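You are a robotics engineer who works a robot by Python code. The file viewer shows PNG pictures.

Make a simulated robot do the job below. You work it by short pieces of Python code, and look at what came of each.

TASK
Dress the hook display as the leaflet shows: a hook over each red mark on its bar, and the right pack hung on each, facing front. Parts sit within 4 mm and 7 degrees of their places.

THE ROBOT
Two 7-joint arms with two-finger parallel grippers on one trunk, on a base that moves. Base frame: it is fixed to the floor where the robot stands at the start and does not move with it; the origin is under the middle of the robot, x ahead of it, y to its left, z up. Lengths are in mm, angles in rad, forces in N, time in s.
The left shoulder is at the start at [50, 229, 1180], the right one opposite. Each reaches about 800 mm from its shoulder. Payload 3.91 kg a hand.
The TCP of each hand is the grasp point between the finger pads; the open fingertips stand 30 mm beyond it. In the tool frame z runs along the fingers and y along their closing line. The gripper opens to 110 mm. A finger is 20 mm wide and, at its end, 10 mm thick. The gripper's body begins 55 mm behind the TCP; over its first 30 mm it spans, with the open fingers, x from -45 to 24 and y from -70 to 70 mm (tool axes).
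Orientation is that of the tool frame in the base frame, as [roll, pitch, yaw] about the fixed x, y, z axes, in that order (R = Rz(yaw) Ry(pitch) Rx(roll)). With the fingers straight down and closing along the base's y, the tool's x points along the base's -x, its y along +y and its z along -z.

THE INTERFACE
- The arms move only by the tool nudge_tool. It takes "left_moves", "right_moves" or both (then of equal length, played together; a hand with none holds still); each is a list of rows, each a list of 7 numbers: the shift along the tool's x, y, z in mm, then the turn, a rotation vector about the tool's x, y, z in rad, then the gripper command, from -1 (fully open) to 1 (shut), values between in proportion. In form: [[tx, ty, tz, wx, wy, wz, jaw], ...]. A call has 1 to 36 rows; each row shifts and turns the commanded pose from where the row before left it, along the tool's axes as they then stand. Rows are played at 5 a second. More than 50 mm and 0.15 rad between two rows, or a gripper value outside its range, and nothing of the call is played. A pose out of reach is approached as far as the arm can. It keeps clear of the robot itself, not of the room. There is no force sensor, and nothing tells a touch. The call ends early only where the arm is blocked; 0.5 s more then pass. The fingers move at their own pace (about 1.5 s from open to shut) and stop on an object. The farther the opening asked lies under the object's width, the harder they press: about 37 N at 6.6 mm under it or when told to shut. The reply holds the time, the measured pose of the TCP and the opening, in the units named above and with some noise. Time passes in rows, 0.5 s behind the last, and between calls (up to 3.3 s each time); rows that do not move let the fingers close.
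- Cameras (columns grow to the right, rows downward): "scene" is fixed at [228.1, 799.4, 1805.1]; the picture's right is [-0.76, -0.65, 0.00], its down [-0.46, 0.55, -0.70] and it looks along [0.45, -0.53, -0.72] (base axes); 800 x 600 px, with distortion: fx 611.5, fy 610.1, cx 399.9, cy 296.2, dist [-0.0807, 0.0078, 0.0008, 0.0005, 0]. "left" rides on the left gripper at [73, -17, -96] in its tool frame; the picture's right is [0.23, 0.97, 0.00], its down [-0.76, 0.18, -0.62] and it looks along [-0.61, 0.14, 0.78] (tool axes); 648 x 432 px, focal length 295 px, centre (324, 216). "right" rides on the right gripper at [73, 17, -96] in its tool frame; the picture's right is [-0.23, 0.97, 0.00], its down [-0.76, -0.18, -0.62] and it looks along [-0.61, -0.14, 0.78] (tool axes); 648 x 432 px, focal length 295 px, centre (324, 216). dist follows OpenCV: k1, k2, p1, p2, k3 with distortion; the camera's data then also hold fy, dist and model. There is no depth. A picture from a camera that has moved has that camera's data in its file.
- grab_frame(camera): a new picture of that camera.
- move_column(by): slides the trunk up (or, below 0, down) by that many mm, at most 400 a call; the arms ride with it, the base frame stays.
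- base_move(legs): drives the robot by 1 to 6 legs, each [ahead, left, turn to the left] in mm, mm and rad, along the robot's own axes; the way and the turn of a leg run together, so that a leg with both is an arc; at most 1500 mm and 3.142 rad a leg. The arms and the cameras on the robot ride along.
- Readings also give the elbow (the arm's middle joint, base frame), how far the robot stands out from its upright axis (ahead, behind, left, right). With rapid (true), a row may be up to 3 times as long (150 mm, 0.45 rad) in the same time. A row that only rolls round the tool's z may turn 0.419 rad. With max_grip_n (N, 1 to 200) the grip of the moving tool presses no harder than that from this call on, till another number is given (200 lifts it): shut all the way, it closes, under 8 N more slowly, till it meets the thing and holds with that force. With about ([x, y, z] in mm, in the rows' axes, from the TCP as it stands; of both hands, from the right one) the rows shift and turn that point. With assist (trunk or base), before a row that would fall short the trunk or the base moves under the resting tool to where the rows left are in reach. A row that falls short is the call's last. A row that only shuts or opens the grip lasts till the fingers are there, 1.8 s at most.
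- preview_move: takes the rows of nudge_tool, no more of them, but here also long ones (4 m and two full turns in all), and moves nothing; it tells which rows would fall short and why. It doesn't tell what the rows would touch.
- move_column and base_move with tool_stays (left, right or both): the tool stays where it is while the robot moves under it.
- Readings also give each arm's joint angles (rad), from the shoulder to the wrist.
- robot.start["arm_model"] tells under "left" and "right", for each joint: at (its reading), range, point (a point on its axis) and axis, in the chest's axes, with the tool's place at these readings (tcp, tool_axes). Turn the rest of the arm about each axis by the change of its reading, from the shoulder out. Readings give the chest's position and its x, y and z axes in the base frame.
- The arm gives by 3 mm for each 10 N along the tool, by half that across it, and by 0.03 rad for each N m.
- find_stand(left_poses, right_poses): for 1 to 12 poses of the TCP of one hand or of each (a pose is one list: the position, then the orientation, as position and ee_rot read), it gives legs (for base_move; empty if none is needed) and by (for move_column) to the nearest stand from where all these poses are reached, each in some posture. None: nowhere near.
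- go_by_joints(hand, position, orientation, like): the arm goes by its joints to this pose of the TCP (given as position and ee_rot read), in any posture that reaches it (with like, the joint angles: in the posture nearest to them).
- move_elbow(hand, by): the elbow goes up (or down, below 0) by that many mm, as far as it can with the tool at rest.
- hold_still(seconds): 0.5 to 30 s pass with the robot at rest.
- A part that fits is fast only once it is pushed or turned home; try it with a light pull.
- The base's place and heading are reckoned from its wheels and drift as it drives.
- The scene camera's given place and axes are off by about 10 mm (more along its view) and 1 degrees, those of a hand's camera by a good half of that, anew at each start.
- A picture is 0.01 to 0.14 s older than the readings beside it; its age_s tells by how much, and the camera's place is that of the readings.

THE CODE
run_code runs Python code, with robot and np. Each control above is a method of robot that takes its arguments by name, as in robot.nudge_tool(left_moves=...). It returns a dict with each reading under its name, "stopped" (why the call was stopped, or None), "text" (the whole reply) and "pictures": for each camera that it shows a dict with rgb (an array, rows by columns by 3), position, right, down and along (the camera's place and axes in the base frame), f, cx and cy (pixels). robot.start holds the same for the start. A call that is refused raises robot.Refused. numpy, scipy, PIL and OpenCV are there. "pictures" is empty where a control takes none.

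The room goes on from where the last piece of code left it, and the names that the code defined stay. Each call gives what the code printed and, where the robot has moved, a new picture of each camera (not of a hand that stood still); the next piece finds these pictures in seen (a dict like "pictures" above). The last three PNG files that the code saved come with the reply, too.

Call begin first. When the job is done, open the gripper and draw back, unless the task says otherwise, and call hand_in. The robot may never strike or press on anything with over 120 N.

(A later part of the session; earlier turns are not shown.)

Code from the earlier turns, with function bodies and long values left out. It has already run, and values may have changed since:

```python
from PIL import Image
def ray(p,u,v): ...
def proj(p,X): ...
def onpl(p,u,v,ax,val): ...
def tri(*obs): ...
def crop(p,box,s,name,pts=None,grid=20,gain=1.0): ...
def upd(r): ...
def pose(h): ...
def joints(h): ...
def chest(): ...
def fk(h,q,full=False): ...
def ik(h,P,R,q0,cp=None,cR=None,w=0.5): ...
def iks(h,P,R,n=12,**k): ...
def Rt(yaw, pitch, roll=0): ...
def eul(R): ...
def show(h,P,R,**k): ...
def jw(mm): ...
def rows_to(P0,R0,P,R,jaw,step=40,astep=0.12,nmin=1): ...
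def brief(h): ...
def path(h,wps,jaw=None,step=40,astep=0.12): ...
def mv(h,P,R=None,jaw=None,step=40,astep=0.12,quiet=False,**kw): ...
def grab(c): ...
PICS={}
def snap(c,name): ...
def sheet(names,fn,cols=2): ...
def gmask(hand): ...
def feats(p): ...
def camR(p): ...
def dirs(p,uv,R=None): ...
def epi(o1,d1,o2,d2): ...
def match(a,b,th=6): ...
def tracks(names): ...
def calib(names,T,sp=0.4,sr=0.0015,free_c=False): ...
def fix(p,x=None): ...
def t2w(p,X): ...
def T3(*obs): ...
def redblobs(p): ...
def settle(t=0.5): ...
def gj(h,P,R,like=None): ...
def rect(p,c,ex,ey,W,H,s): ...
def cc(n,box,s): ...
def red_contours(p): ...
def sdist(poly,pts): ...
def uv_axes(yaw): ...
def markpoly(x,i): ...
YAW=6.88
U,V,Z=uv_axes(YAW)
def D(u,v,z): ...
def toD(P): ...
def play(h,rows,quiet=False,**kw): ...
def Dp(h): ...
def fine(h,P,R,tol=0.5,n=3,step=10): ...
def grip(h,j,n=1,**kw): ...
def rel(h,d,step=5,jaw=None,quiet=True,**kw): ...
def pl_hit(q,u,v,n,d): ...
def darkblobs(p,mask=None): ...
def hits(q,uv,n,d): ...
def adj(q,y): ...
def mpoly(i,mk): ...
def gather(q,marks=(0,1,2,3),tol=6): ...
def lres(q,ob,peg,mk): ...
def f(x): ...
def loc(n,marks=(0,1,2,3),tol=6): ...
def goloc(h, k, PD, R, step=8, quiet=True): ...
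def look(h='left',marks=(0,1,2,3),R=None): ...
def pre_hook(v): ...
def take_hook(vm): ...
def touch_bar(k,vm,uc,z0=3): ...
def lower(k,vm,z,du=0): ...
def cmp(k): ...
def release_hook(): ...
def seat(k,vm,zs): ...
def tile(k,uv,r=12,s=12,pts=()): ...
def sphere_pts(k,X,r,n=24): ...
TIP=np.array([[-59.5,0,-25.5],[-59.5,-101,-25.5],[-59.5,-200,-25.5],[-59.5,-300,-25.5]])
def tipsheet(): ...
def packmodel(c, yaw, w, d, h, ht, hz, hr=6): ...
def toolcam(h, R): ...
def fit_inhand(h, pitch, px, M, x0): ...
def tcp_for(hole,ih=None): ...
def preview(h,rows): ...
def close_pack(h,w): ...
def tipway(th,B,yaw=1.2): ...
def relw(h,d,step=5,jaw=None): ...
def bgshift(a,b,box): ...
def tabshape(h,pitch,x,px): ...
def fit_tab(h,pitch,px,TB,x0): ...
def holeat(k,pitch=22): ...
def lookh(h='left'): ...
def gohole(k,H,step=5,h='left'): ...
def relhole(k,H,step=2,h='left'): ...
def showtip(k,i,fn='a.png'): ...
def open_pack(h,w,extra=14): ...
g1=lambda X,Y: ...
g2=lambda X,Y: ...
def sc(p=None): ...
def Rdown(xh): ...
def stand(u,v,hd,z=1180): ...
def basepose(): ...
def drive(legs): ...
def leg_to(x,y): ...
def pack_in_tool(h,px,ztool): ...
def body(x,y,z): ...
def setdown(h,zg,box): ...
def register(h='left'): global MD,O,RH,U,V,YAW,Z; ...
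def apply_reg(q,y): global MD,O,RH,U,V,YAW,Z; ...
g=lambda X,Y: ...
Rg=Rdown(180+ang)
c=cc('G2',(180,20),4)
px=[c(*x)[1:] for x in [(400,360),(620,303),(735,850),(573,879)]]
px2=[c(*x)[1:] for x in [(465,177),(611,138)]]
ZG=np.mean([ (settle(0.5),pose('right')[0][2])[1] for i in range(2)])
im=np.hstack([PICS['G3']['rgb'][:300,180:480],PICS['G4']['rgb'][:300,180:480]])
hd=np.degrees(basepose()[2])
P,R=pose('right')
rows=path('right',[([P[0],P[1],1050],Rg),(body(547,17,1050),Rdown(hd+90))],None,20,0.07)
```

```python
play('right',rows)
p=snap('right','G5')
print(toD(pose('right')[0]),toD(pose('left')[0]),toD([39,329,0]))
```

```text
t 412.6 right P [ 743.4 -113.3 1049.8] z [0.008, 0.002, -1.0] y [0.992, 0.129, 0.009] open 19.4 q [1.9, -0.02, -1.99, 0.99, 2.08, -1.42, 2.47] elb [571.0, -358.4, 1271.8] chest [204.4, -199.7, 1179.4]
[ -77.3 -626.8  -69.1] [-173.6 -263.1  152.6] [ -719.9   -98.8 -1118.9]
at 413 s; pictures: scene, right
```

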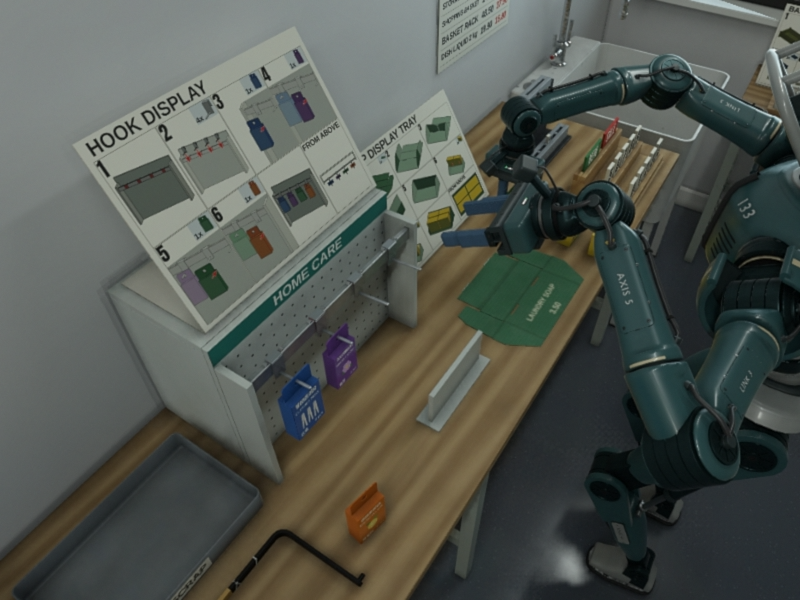

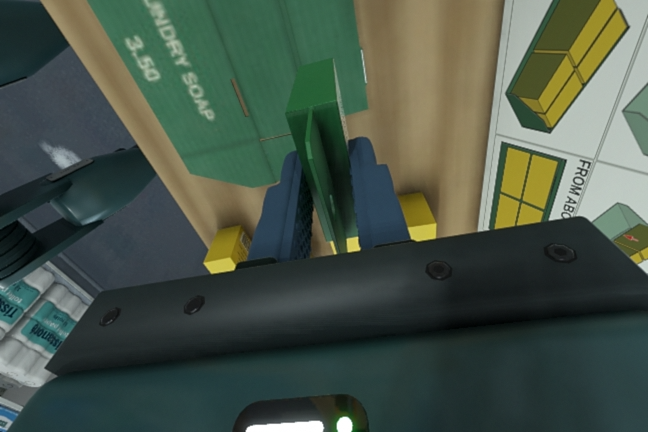

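```python
l=leg_to(39,329);print(l)
drive([[l[0],0,0],[0,l[1]/2,0]])
print(toD(pose('right')[0]))
p=snap('right','G6')
```

```text
[np.float64(-97.24712839920414), np.float64(545.365791022969), 0]
['time_s: 416.5', 'left_position: [471.0, 493.9, 1272.6]', 'left_opening: 69.6', 'left_elbow: [77.0, 601.3, 1211.5]', 'right_position: [612.9, 146.5, 1050.7]', 'right_opening: 19.4', 'right_elbow: [441.1, -98.9, 1271.8]', 'trunk travel left (down, up): [-400.0, 103.0]', 'robot x, y, heading: [73.3, 57.1, 0.132]', 'stands out: [603.0, 295.0, 600.0, 295.0]', 'chest position: [72.6, 59.0, 1180.2]', 'chest axes: [[0.9917, 0.1287, 0.0], [-0.1287, 0.9917, 0.0003], [0.0001, -0.0002, 1.0]]']
base [72.6, 59.0, 0.129]
[-173.8 -352.6  -68.2]
at 416 s; pictures: scene, right, left
```

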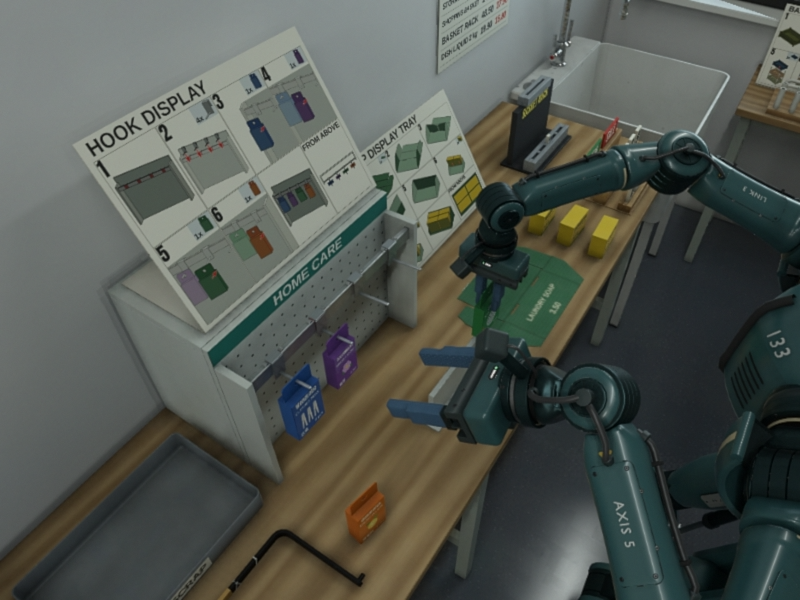

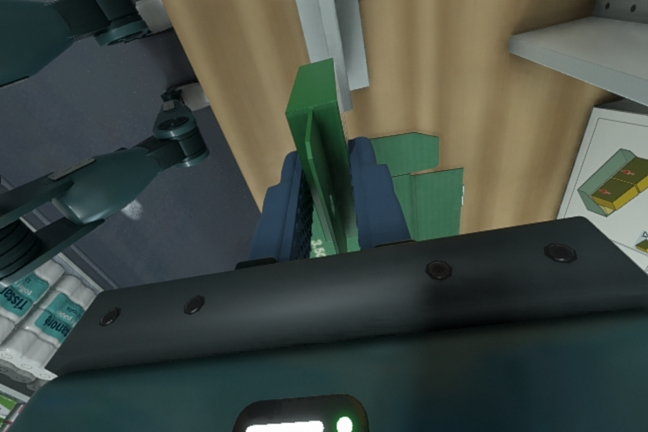

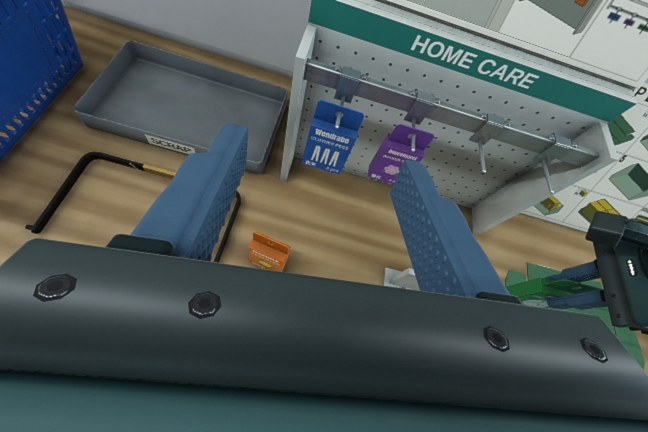

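```python
drive([leg_to(39,329)])
print(toD(pose('right')[0]))
p=snap('right','G6')
```

```text
['time_s: 419.3', 'left_position: [436.0, 766.0, 1270.1]', 'left_opening: 69.6', 'left_elbow: [45.8, 870.1, 1210.4]', 'right_position: [579.2, 418.1, 1049.0]', 'right_opening: 19.4', 'right_elbow: [408.2, 173.8, 1271.3]', 'trunk travel left (down, up): [-400.0, 103.0]', 'robot x, y, heading: [39.1, 326.2, 0.133]', 'stands out: [603.0, 295.0, 601.0, 295.0]', 'chest position: [39.3, 329.5, 1179.5]', 'chest axes: [[0.9913, 0.1319, 0.0], [-0.1319, 0.9913, -0.0008], [-0.0001, 0.0008, 1.0]]']
base [39.3, 329.5, 0.132]
[-172.8  -78.9  -69.9]
at 419 s; pictures: scene, right, left
```

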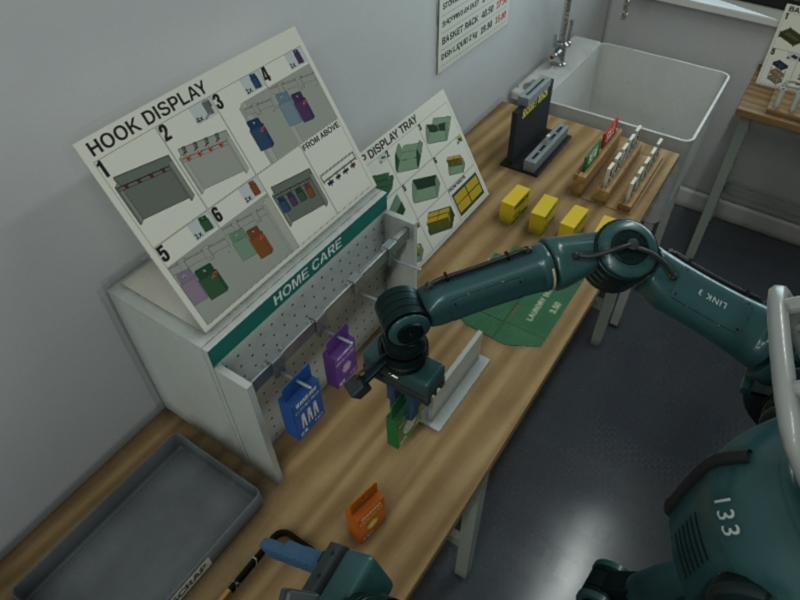

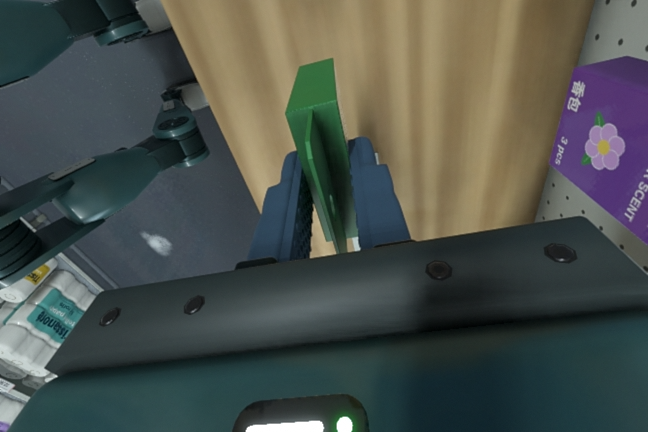

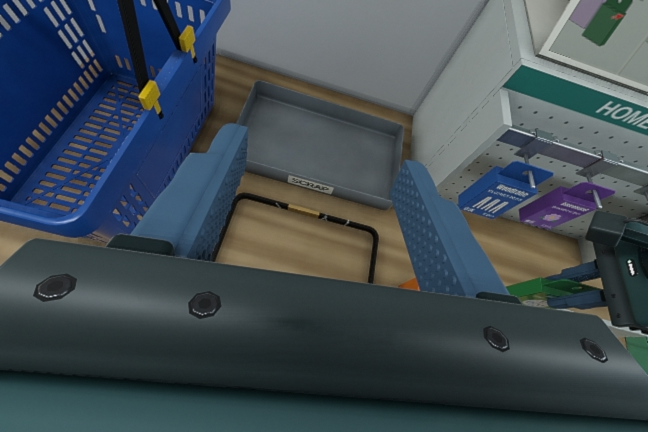

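```python
cur=setdown('right',ZG,(130,20,230,160))
p=snap('right','G7')
im=np.hstack([PICS['G3']['rgb'][:300,180:480],PICS['G7']['rgb'][:300,180:480]]);Image.fromarray(im).resize((1500,750)).save('a.png')
```

```text
t 421.4 right P [578.9 417.9 956.8] z [0.0, 0.001, -1.0] y [0.991, 0.134, 0.001] open 19.4 q [1.75, -0.03, -2.05, 1.0, 2.0, -1.28, 2.49] elb [421.0, 176.0, 1223.0] chest [37.7, 329.1, 1180.4]
relw [0, 0, np.float64(-17.199999999999932)] -> [580.1 418.4 939. ] open 19.4 q7 2.489
relw [0, 0, -1.5] -> [578.9 418.3 938.8] open 19.4 q7 2.491
  bg [-0.03, 0.84]
relw [0, 0, -1.5] -> [579.4 417.2 937.3] open 19.4 q7 2.491
  bg [-0.7, 0.52]
relw [0, 0, -1.5] -> [579.2 417.7 935. ] open 19.4 q7 2.489
  bg [-1.32, 1.05]
relw [0, 0, -1.5] -> [579.2 417.8 934.5] open 19.4 q7 2.489
  bg [-0.44, 0.36]
relw [0, 0, -1.5] -> [579.1 417.9 934.5] open 19.4 q7 2.489
  bg [-0.15, 0.04]
at 425 s; pictures: scene, right, a.png
```

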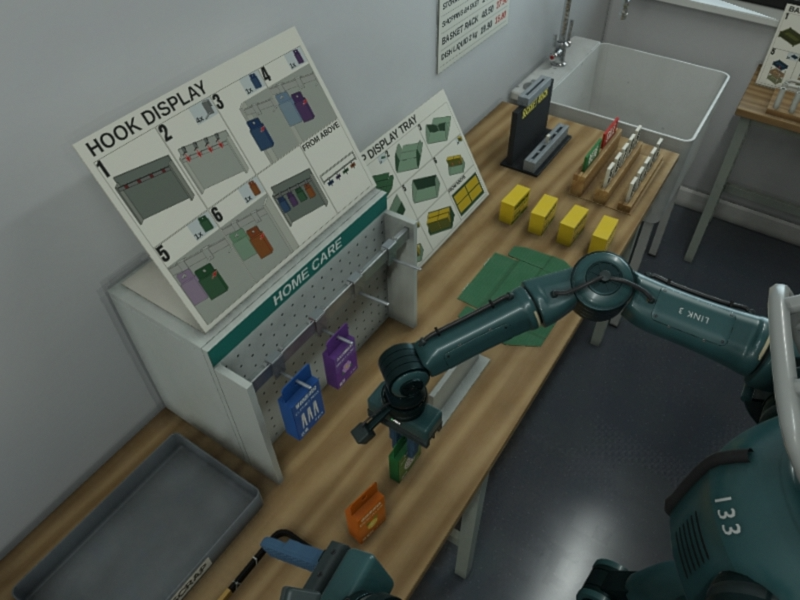

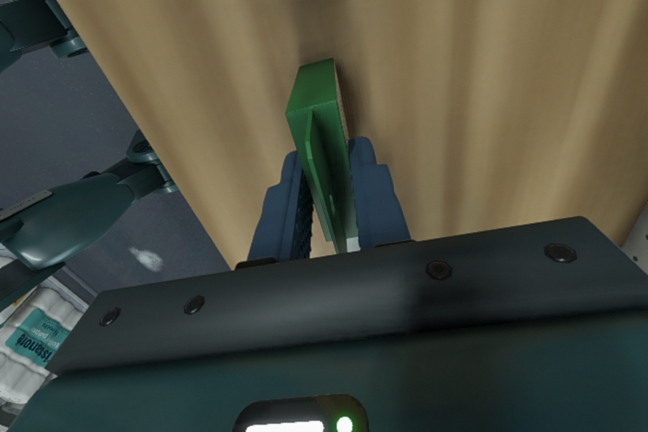

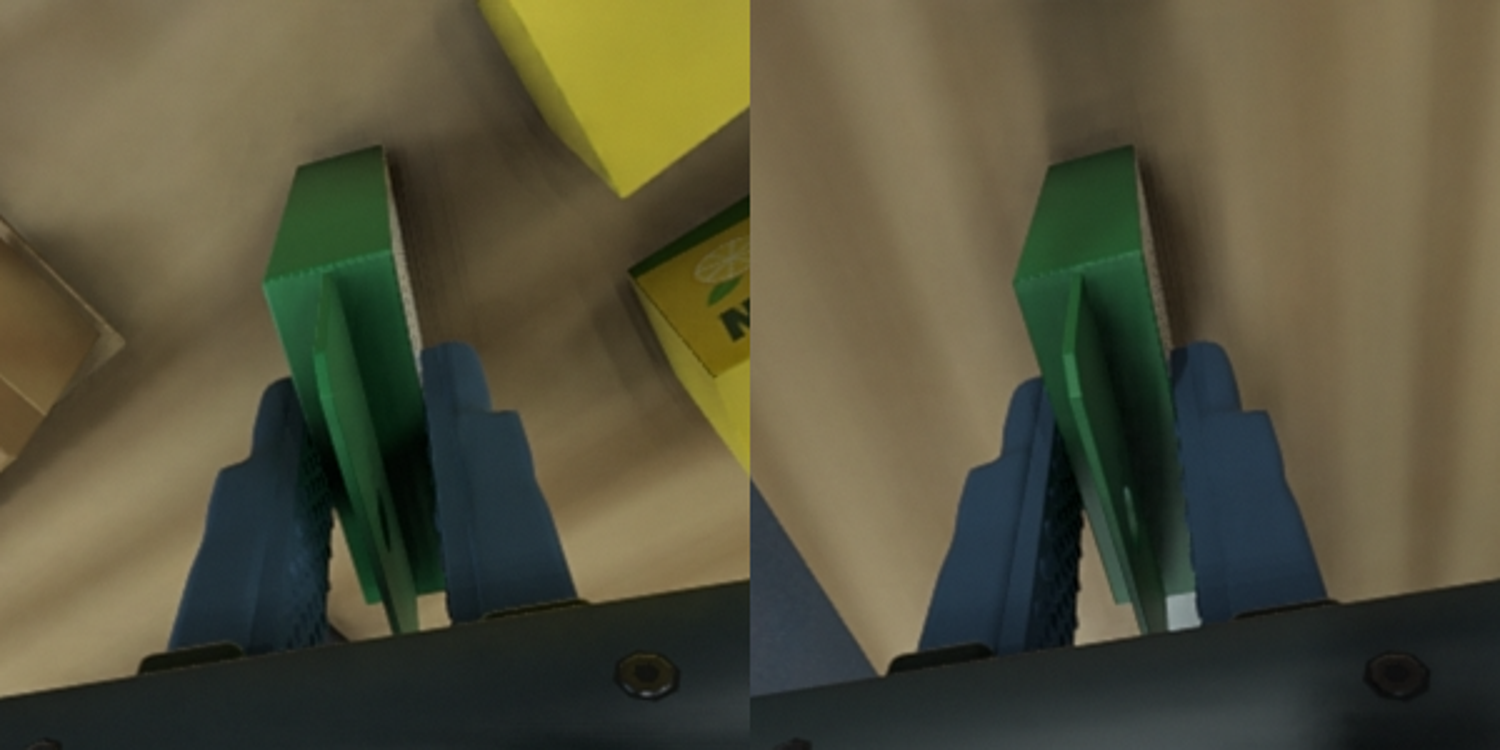

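```python
relw('right',[0,0,1.0],step=1)
open_pack('right',21.5,extra=24)
p=snap('right','G8')
GP=pose('right')[0].copy()
relw('right',[0,0,120],step=15)
p=snap('right','G9')
im=np.hstack([PICS['G8']['rgb'][:300,180:480],PICS['G9']['rgb'][:300,180:480]]);Image.fromarray(im).resize((1500,750)).save('a.png')
```

```text
relw [0, 0, 1.0] -> [579.1 417.9 934.5] open 19.4 q7 2.489
relw [0, 0, 120] -> [ 579.4  417.9 1052.2] open 45.4 q7 2.461
at 431 s; pictures: scene, right, a.png
```

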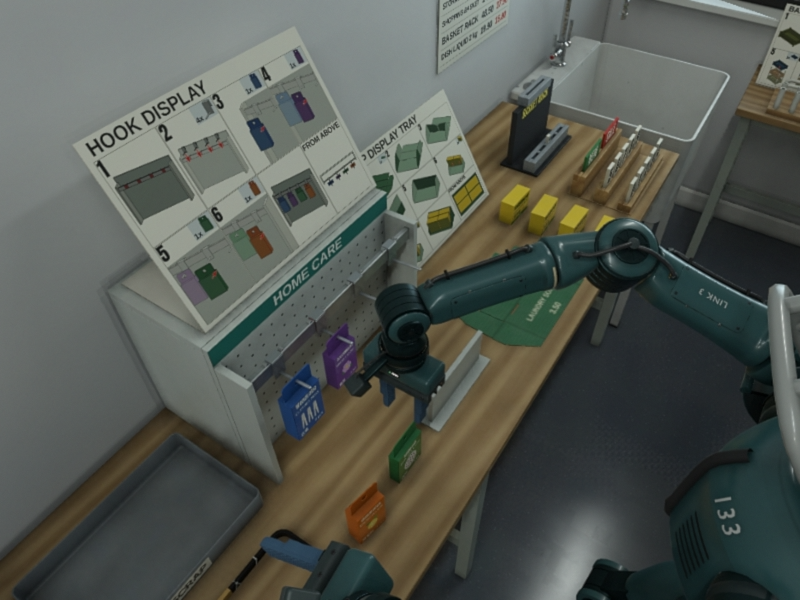

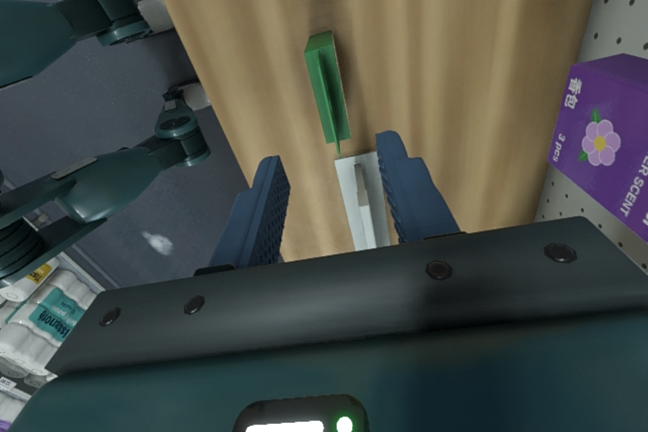

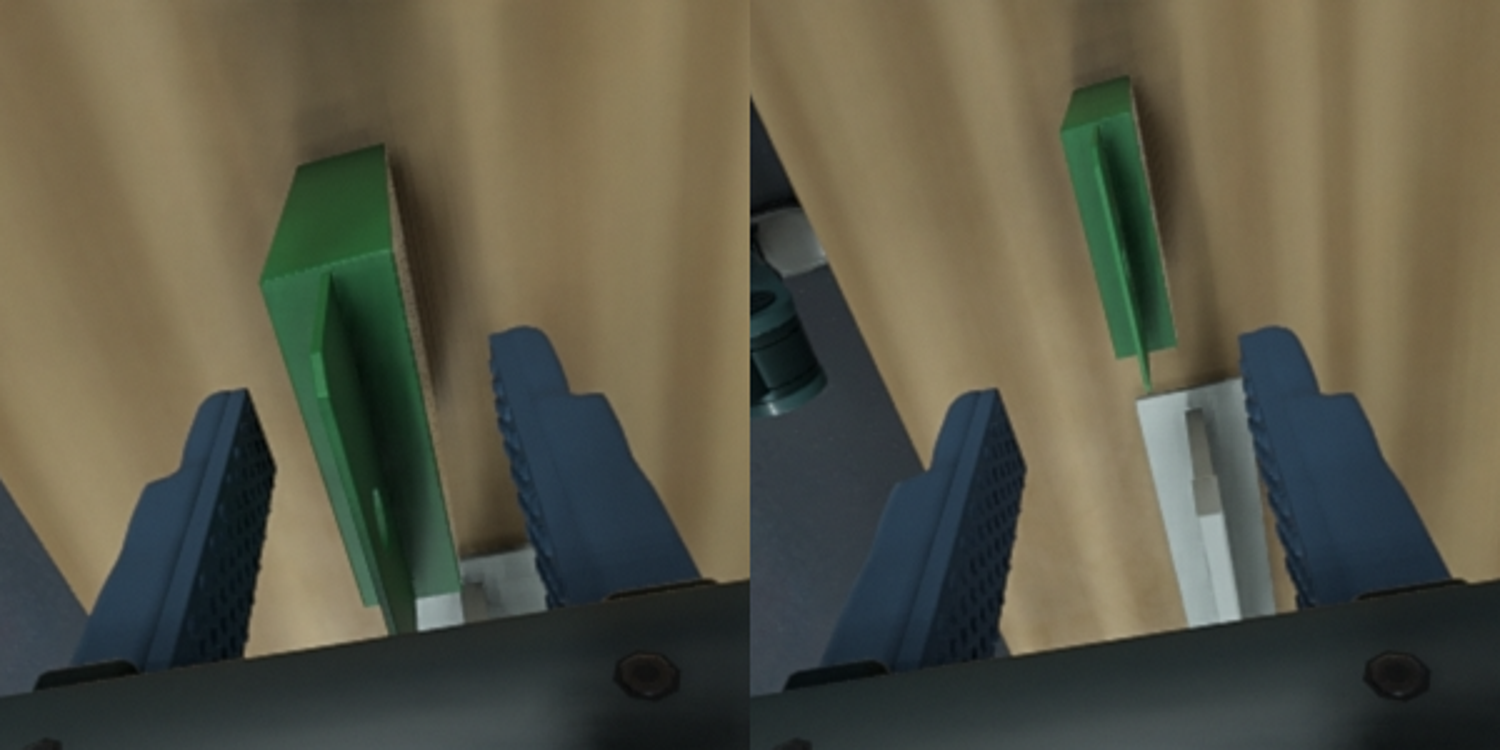

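```python
hd=np.degrees(basepose()[2])
GPD=toD(GP);print(GPD)
rows=path('right',[(body(480,-100,1130),Rdown(hd+120)),(body(430,-250,1170),Rdown(hd+160))],None,35,0.12)
preview('right',rows)
play('right',rows)
print(leg_to(15,0))
drive([leg_to(15,0)])
print(toD(pose('left')[0]),toD(pose('right')[0]))
```

```text
[-172.8  -79.5 -183.7]
every row is in reach
t 433.7 right P [ 497.5  136.9 1174.3] z [-0.003, -0.002, -1.0] y [0.212, 0.977, -0.003] open 45.4 q [2.2, 0.89, -1.81, 1.75, 2.0, -1.76, 1.19] elb [320.5, -95.4, 1302.8] chest [37.6, 329.2, 1179.9]
[np.float64(-65.89081705410211), np.float64(-323.32924431288745), 0]
['time_s: 437.2', 'left_position: [410.5, 437.2, 1270.7]', 'left_opening: 69.6', 'left_elbow: [27.4, 540.2, 1214.5]', 'right_position: [476.3, -191.5, 1172.9]', 'right_opening: 45.4', 'right_elbow: [298.5, -424.6, 1298.4]', 'trunk travel left (down, up): [-400.0, 103.0]', 'robot x, y, heading: [17.0, -2.7, 0.137]', 'stands out: [486.0, 295.0, 600.0, 525.0]', 'chest position: [17.6, -1.2, 1180.2]', 'chest axes: [[0.9909, 0.1346, -0.0003], [-0.1346, 0.9909, -0.0004], [0.0002, 0.0004, 1.0]]']
base [17.6, -1.2, 0.135]
[-337.7  -38.5  151.8] [-352.1 -670.5   54. ]
at 437 s; pictures: scene, right, left
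```

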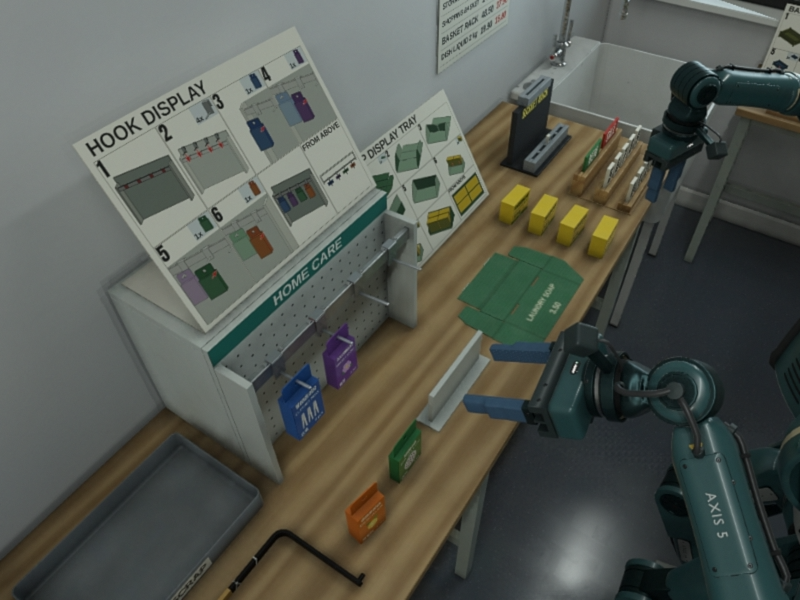

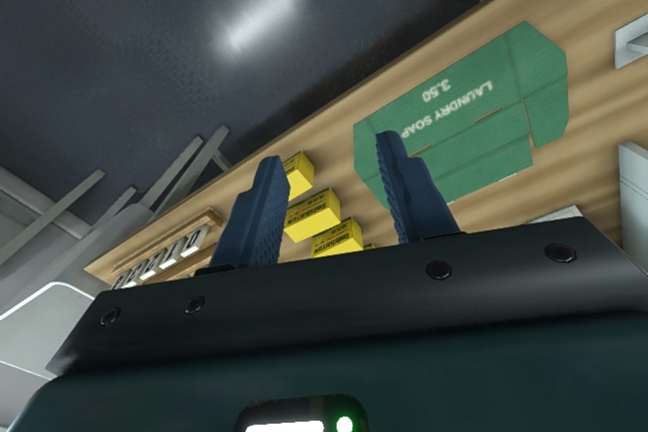

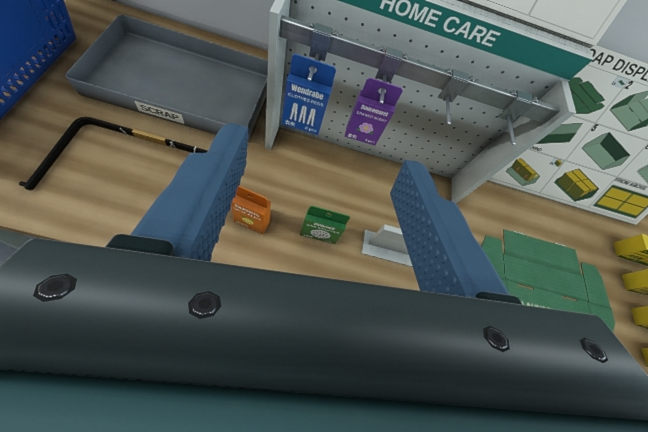

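```python
rows=path('left',[(D(-230,-100,0),Rt(YAW,15))],jw(96),30,0.1);preview('left',rows);play('left',rows)
q,y=register()
crop(adj(q,y),(100,0,600,300),3,'a.png',pts=proj(adj(q,y),np.array([D(*t) for t in TIP])))
```

```text
every row is in reach
t 439.0 left P [ 526.4  390.3 1119.9] z [0.959, 0.119, -0.256] y [0.123, -0.992, -0.0] open 96.5 q [2.08, 1.26, -2.17, 2.11, 0.26, -0.77, -1.58] elb [98.5, 530.3, 1218.0] chest [16.0, -2.1, 1175.7]
holes 98 med 0.12438790226141805 corr [  2.2  -1.2  -0.5  -0.7  -0.9 -11.6]
at 439 s; pictures: scene, left, a.png
```

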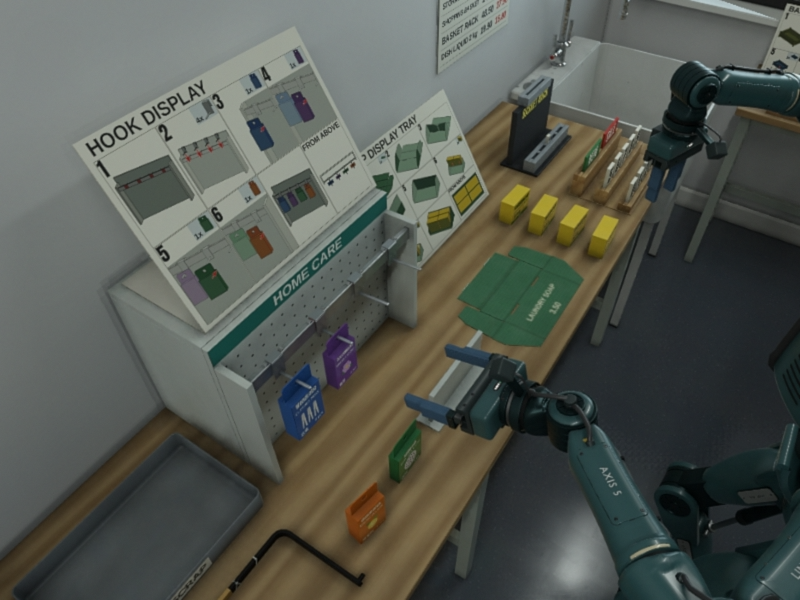

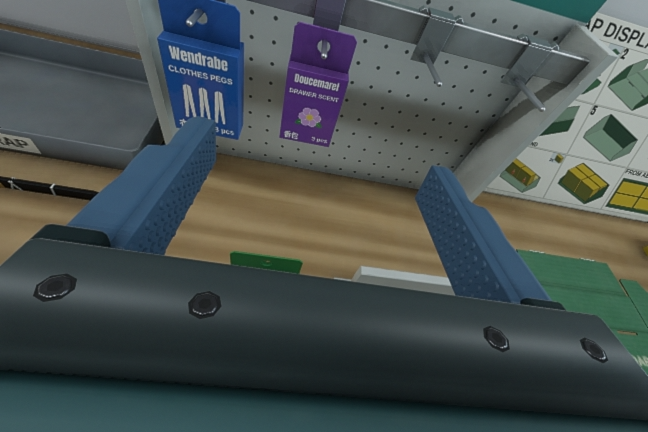

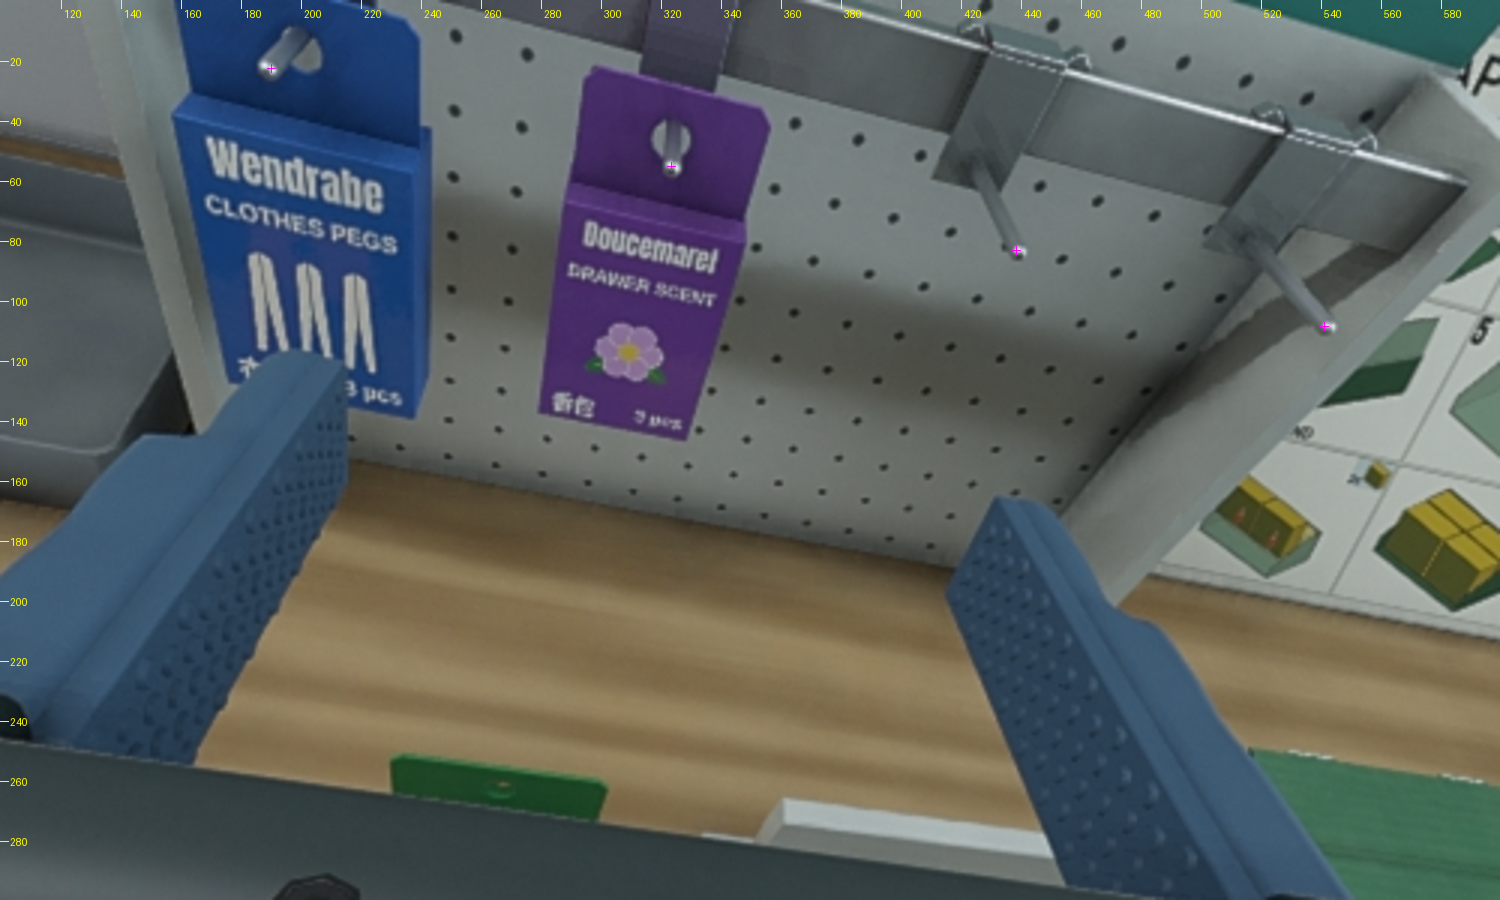

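```python
apply_reg(q,y)
gc=D(GPD[0],GPD[1],0);gc[2]=850
RB=Rt(YAW+0.3,22)
P=gc-90*U;P[2]=1010
rows=path('left',[(P,RB)],None,30,0.1);preview('left',rows);play('left',rows)
snap('left','H1')
GR=dict(c=gc,yaw=YAW,w=69.3,d=21.5,h=74,ht=106,hz=92)
crop(fix('H1'),(200,60,440,280),5,'a.png',pts=proj(fix('H1'),packmodel(**GR)))
```

```text
[ 736.9  522.8 1118.9] 7.858679730867501
every row is in reach
t 440.2 left P [ 486.3  408.4 1009.7] z [0.917, 0.135, -0.375] y [0.146, -0.989, 0.002] open 96.5 q [1.84, 1.34, -2.22, 2.13, 0.03, -0.75, -1.45] elb [78.8, 539.2, 1187.2] chest [16.0, -2.2, 1175.7]
at 440 s; pictures: scene, left, a.png
```

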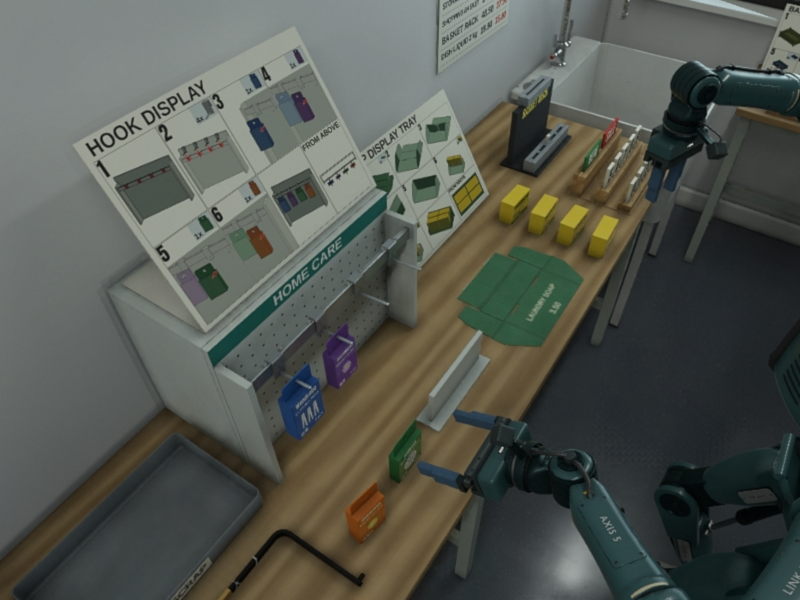

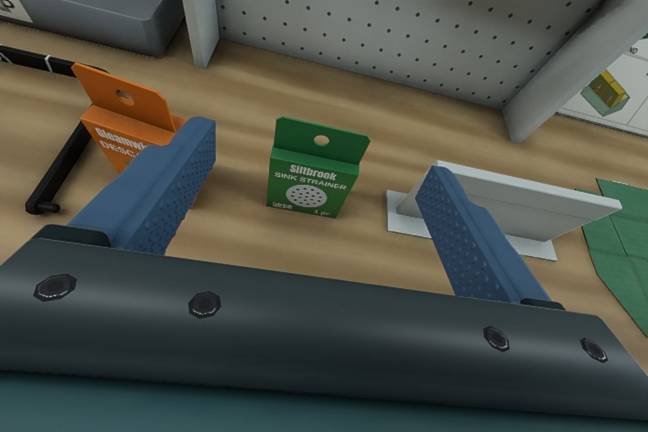

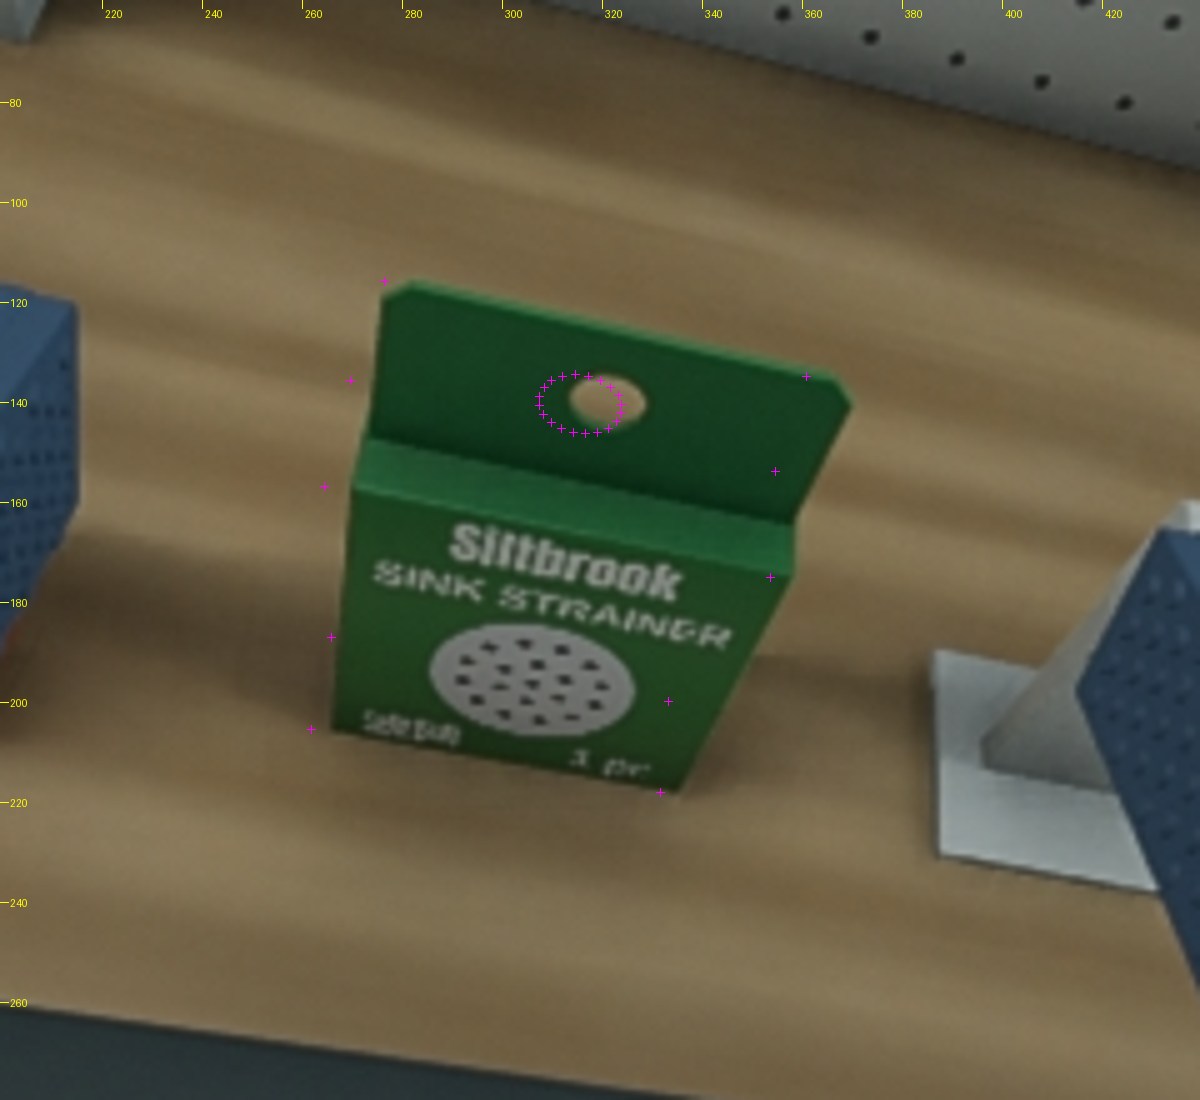

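```python
c1=cc('H1',(200,60),5)
BL=onpl(fix('H1'),*c1(331,730)[1:],2,850);BR=onpl(fix('H1'),*c1(683,794)[1:],2,850)
TL=onpl(fix('H1'),*c1(352,484)[1:],2,924);TR=onpl(fix('H1'),*c1(795,575)[1:],2,924)
print(BL,BR,TL,TR,np.linalg.norm(BL-BR),np.linalg.norm(TL-TR),np.degrees(np.arctan2(-(BL-BR)[0],(BL-BR)[1])),np.degrees(np.arctan2(-(TL-TR)[0],(TL-TR)[1])))
gc=(BL+BR+TL+TR)/4+10.75*U;gc[2]=850;print(gc,toD(gc))
GR['c']=gc
RB=Rt(YAW,22)
P=gc-65*U;P[2]=935
rows=path('left',[(P,RB)],None,20,0.1);preview('left',rows);play('left',rows)
snap('left','H2')
crop(fix('H2'),(180,0,460,260),5,'a.png',pts=proj(fix('H2'),packmodel(**GR)))
```

```text
[562.3 449.8 850. ] [571.9 380.2 850. ] [563.2 449.8 924. ] [572.7 381.  924. ] 70.23377421961719 69.44778069776372 7.8105493968221475 7.815344077269996
[578.2 416.7 850. ] [-171.8  -83.5 -268.9]
every row is in reach
t 441.9 left P [515.7 406.7 935.5] z [0.918, 0.125, -0.376] y [0.134, -0.991, -0.001] open 96.5 q [1.59, 1.18, -2.18, 1.93, -0.24, -0.74, -1.17] elb [130.3, 525.3, 1166.8] chest [16.0, -2.2, 1175.6]
at 442 s; pictures: scene, left, a.png
```

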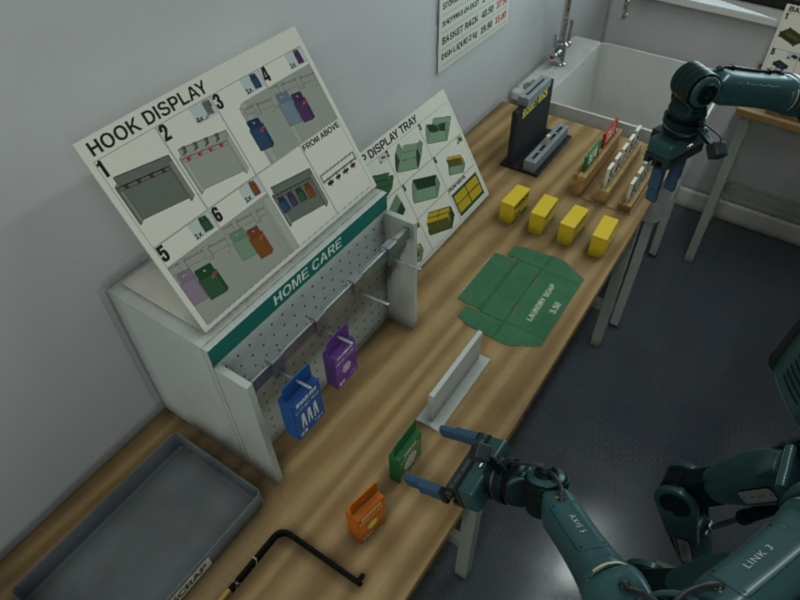

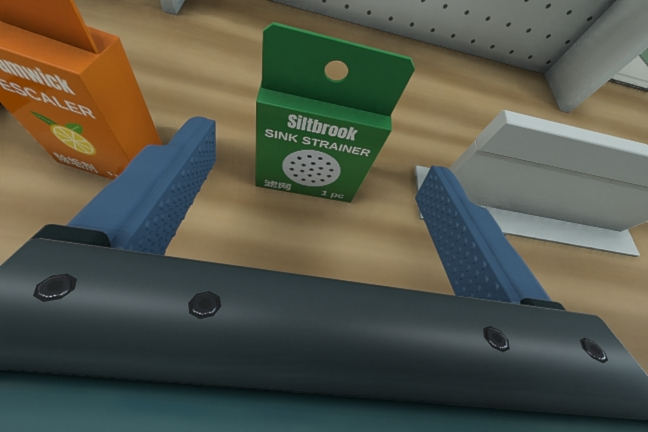

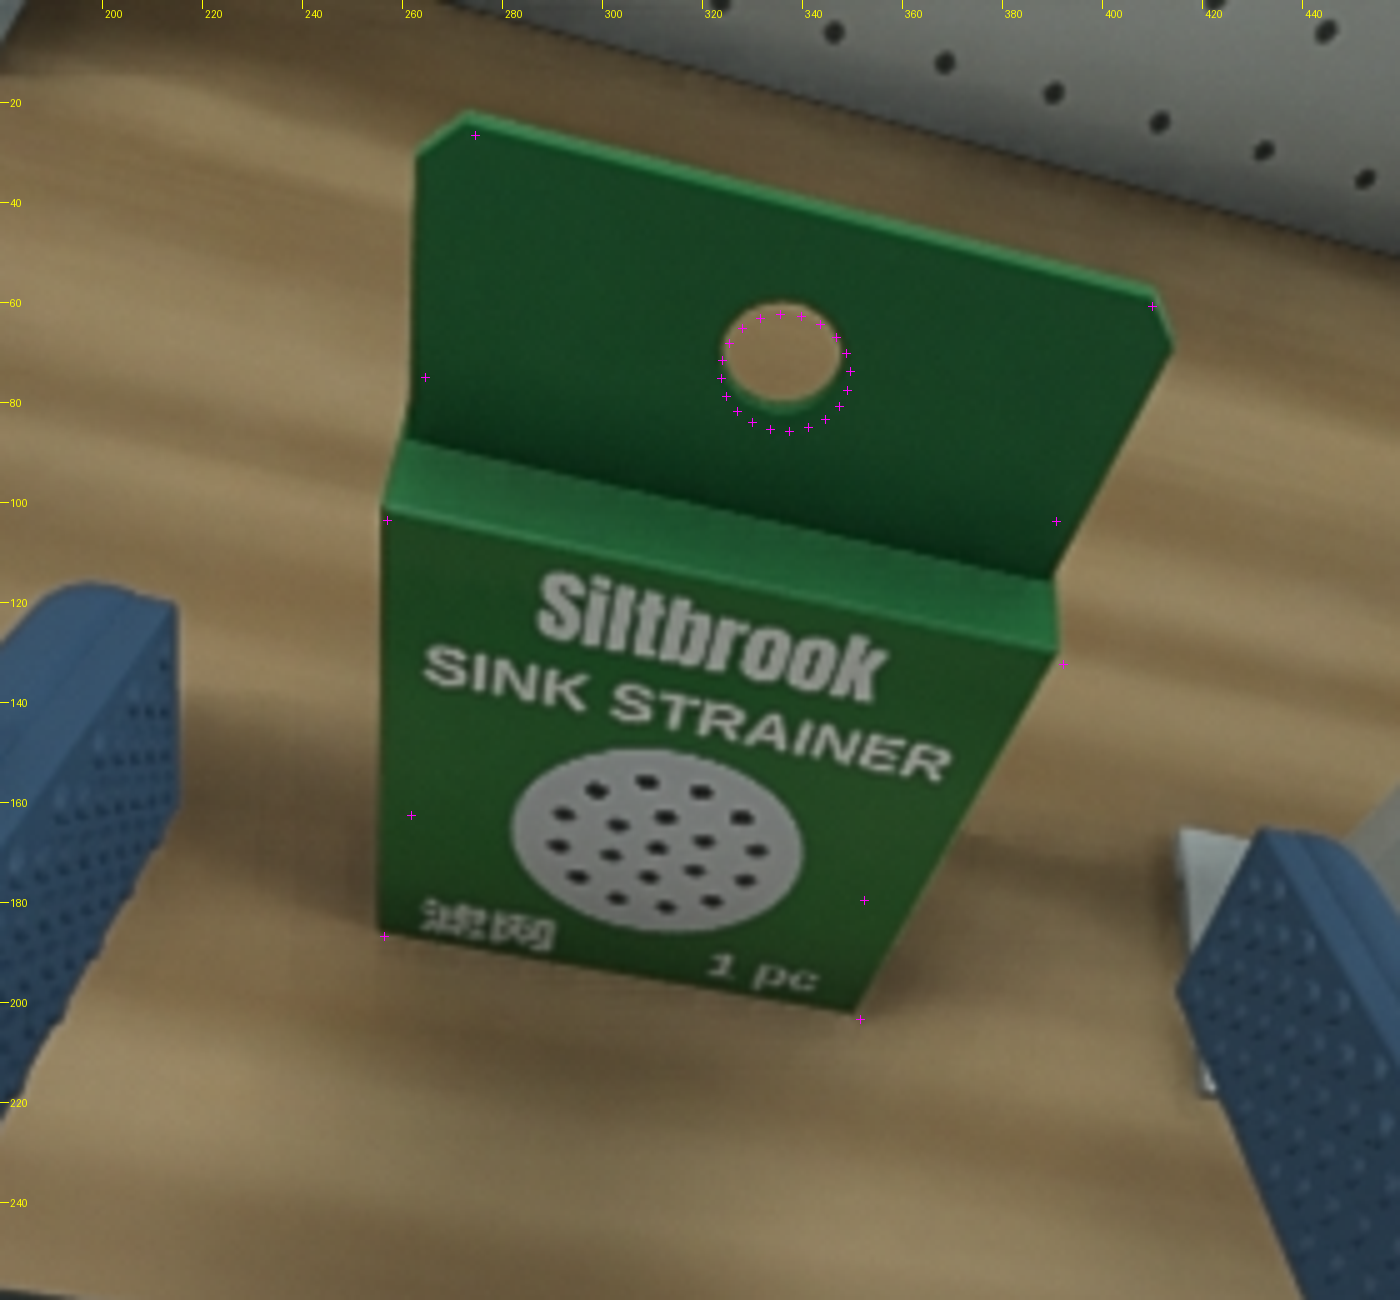

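```python
gc=gc+0.5*V
P1=gc-32*U;P1[2]=915
P2=gc-7.5*U;P2[2]=906
rows=path('left',[(P1,RB),(P2,RB)],None,10,0.1);preview('left',rows);play('left',rows)
snap('left','H3')
crop(fix('H3'),(200,0,480,260),5,'a.png',pts=proj(fix('H3'),packmodel(**GR)))
```

```text
every row is in reach
t 443.7 left P [568.7 415.2 905.9] z [0.918, 0.124, -0.376] y [0.134, -0.991, -0.0] open 96.5 q [1.49, 1.01, -2.12, 1.66, -0.28, -0.65, -1.06] elb [181.2, 503.6, 1151.3] chest [15.9, -2.2, 1175.6]
at 444 s; pictures: scene, left, a.png
```

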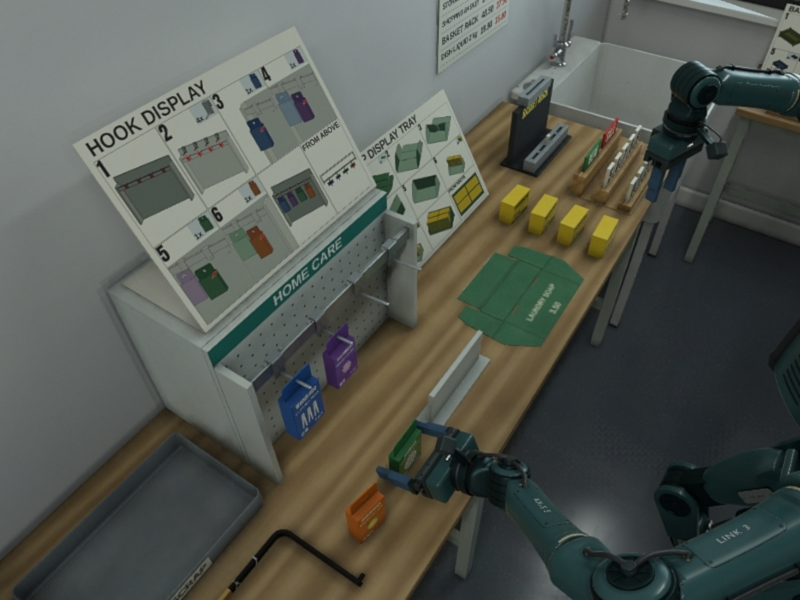

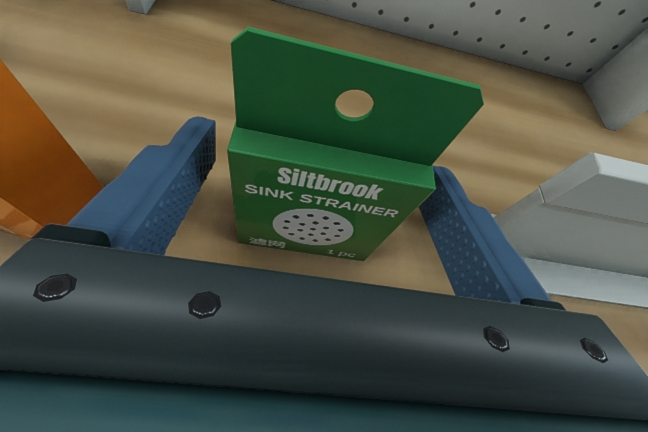

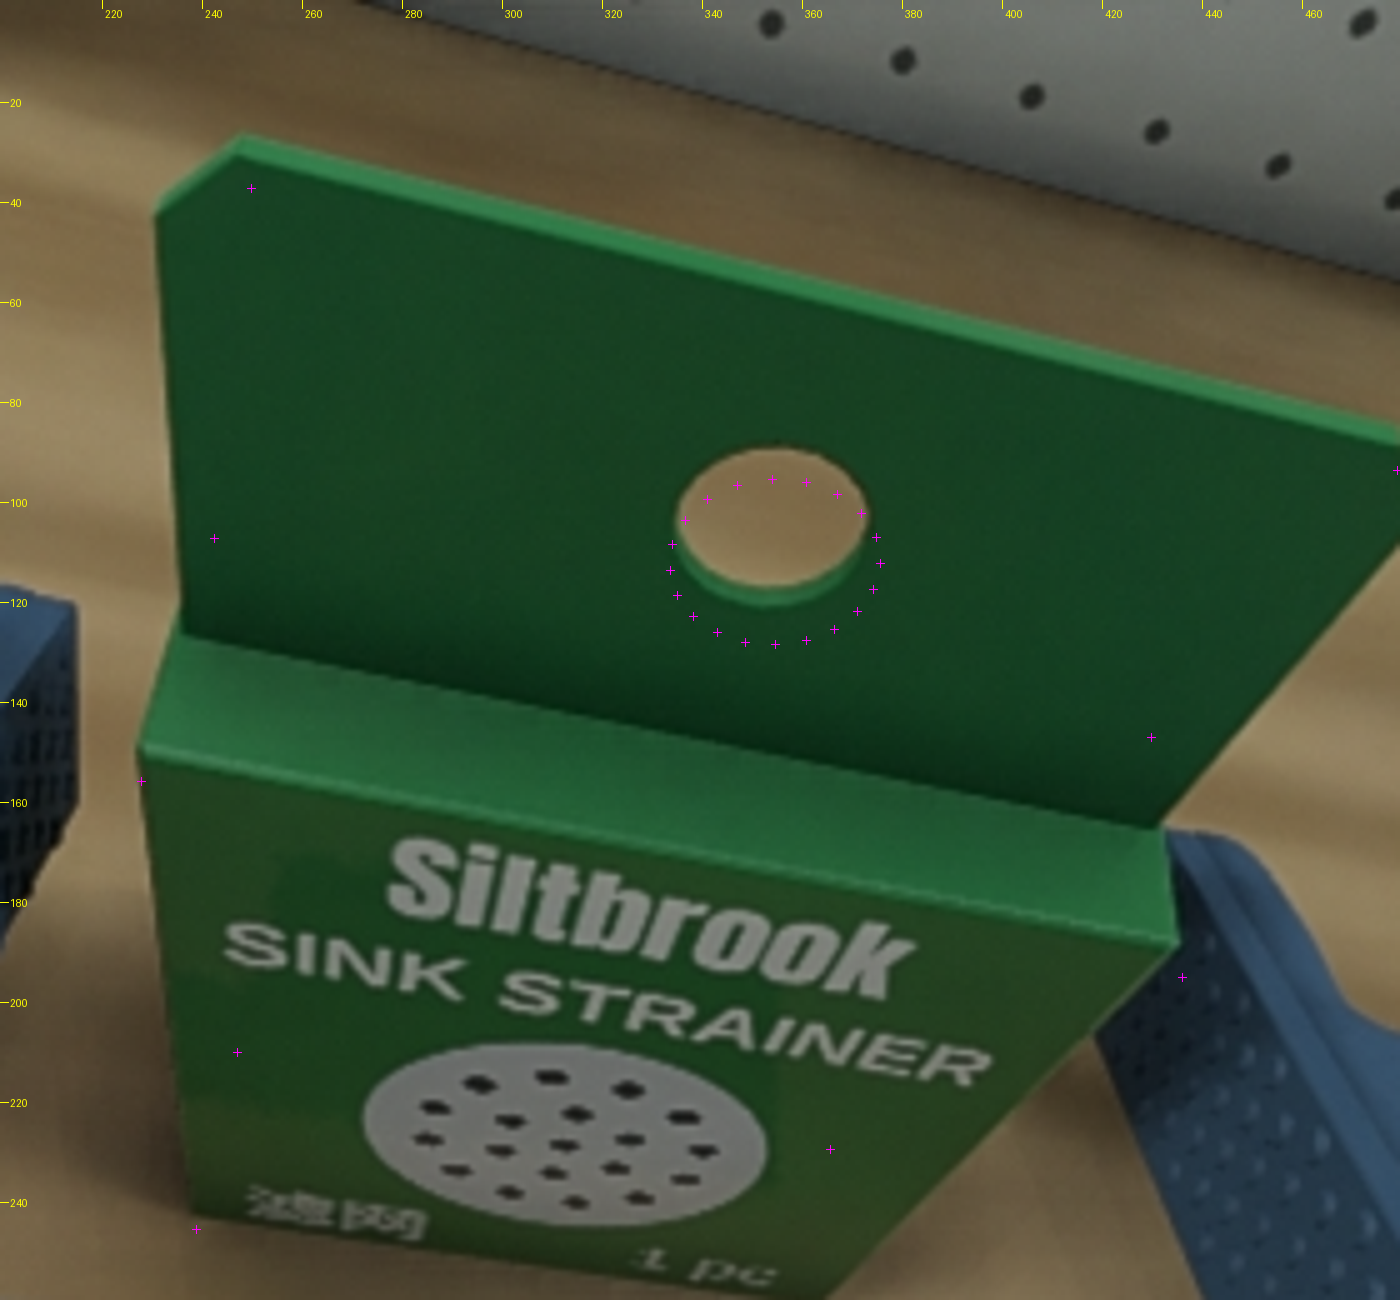

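```python
crop(PICS['H3'],(210,10,500,280),5,'a.png',gain=1.4)
```

```text
at 444 s; pictures: a.png
```

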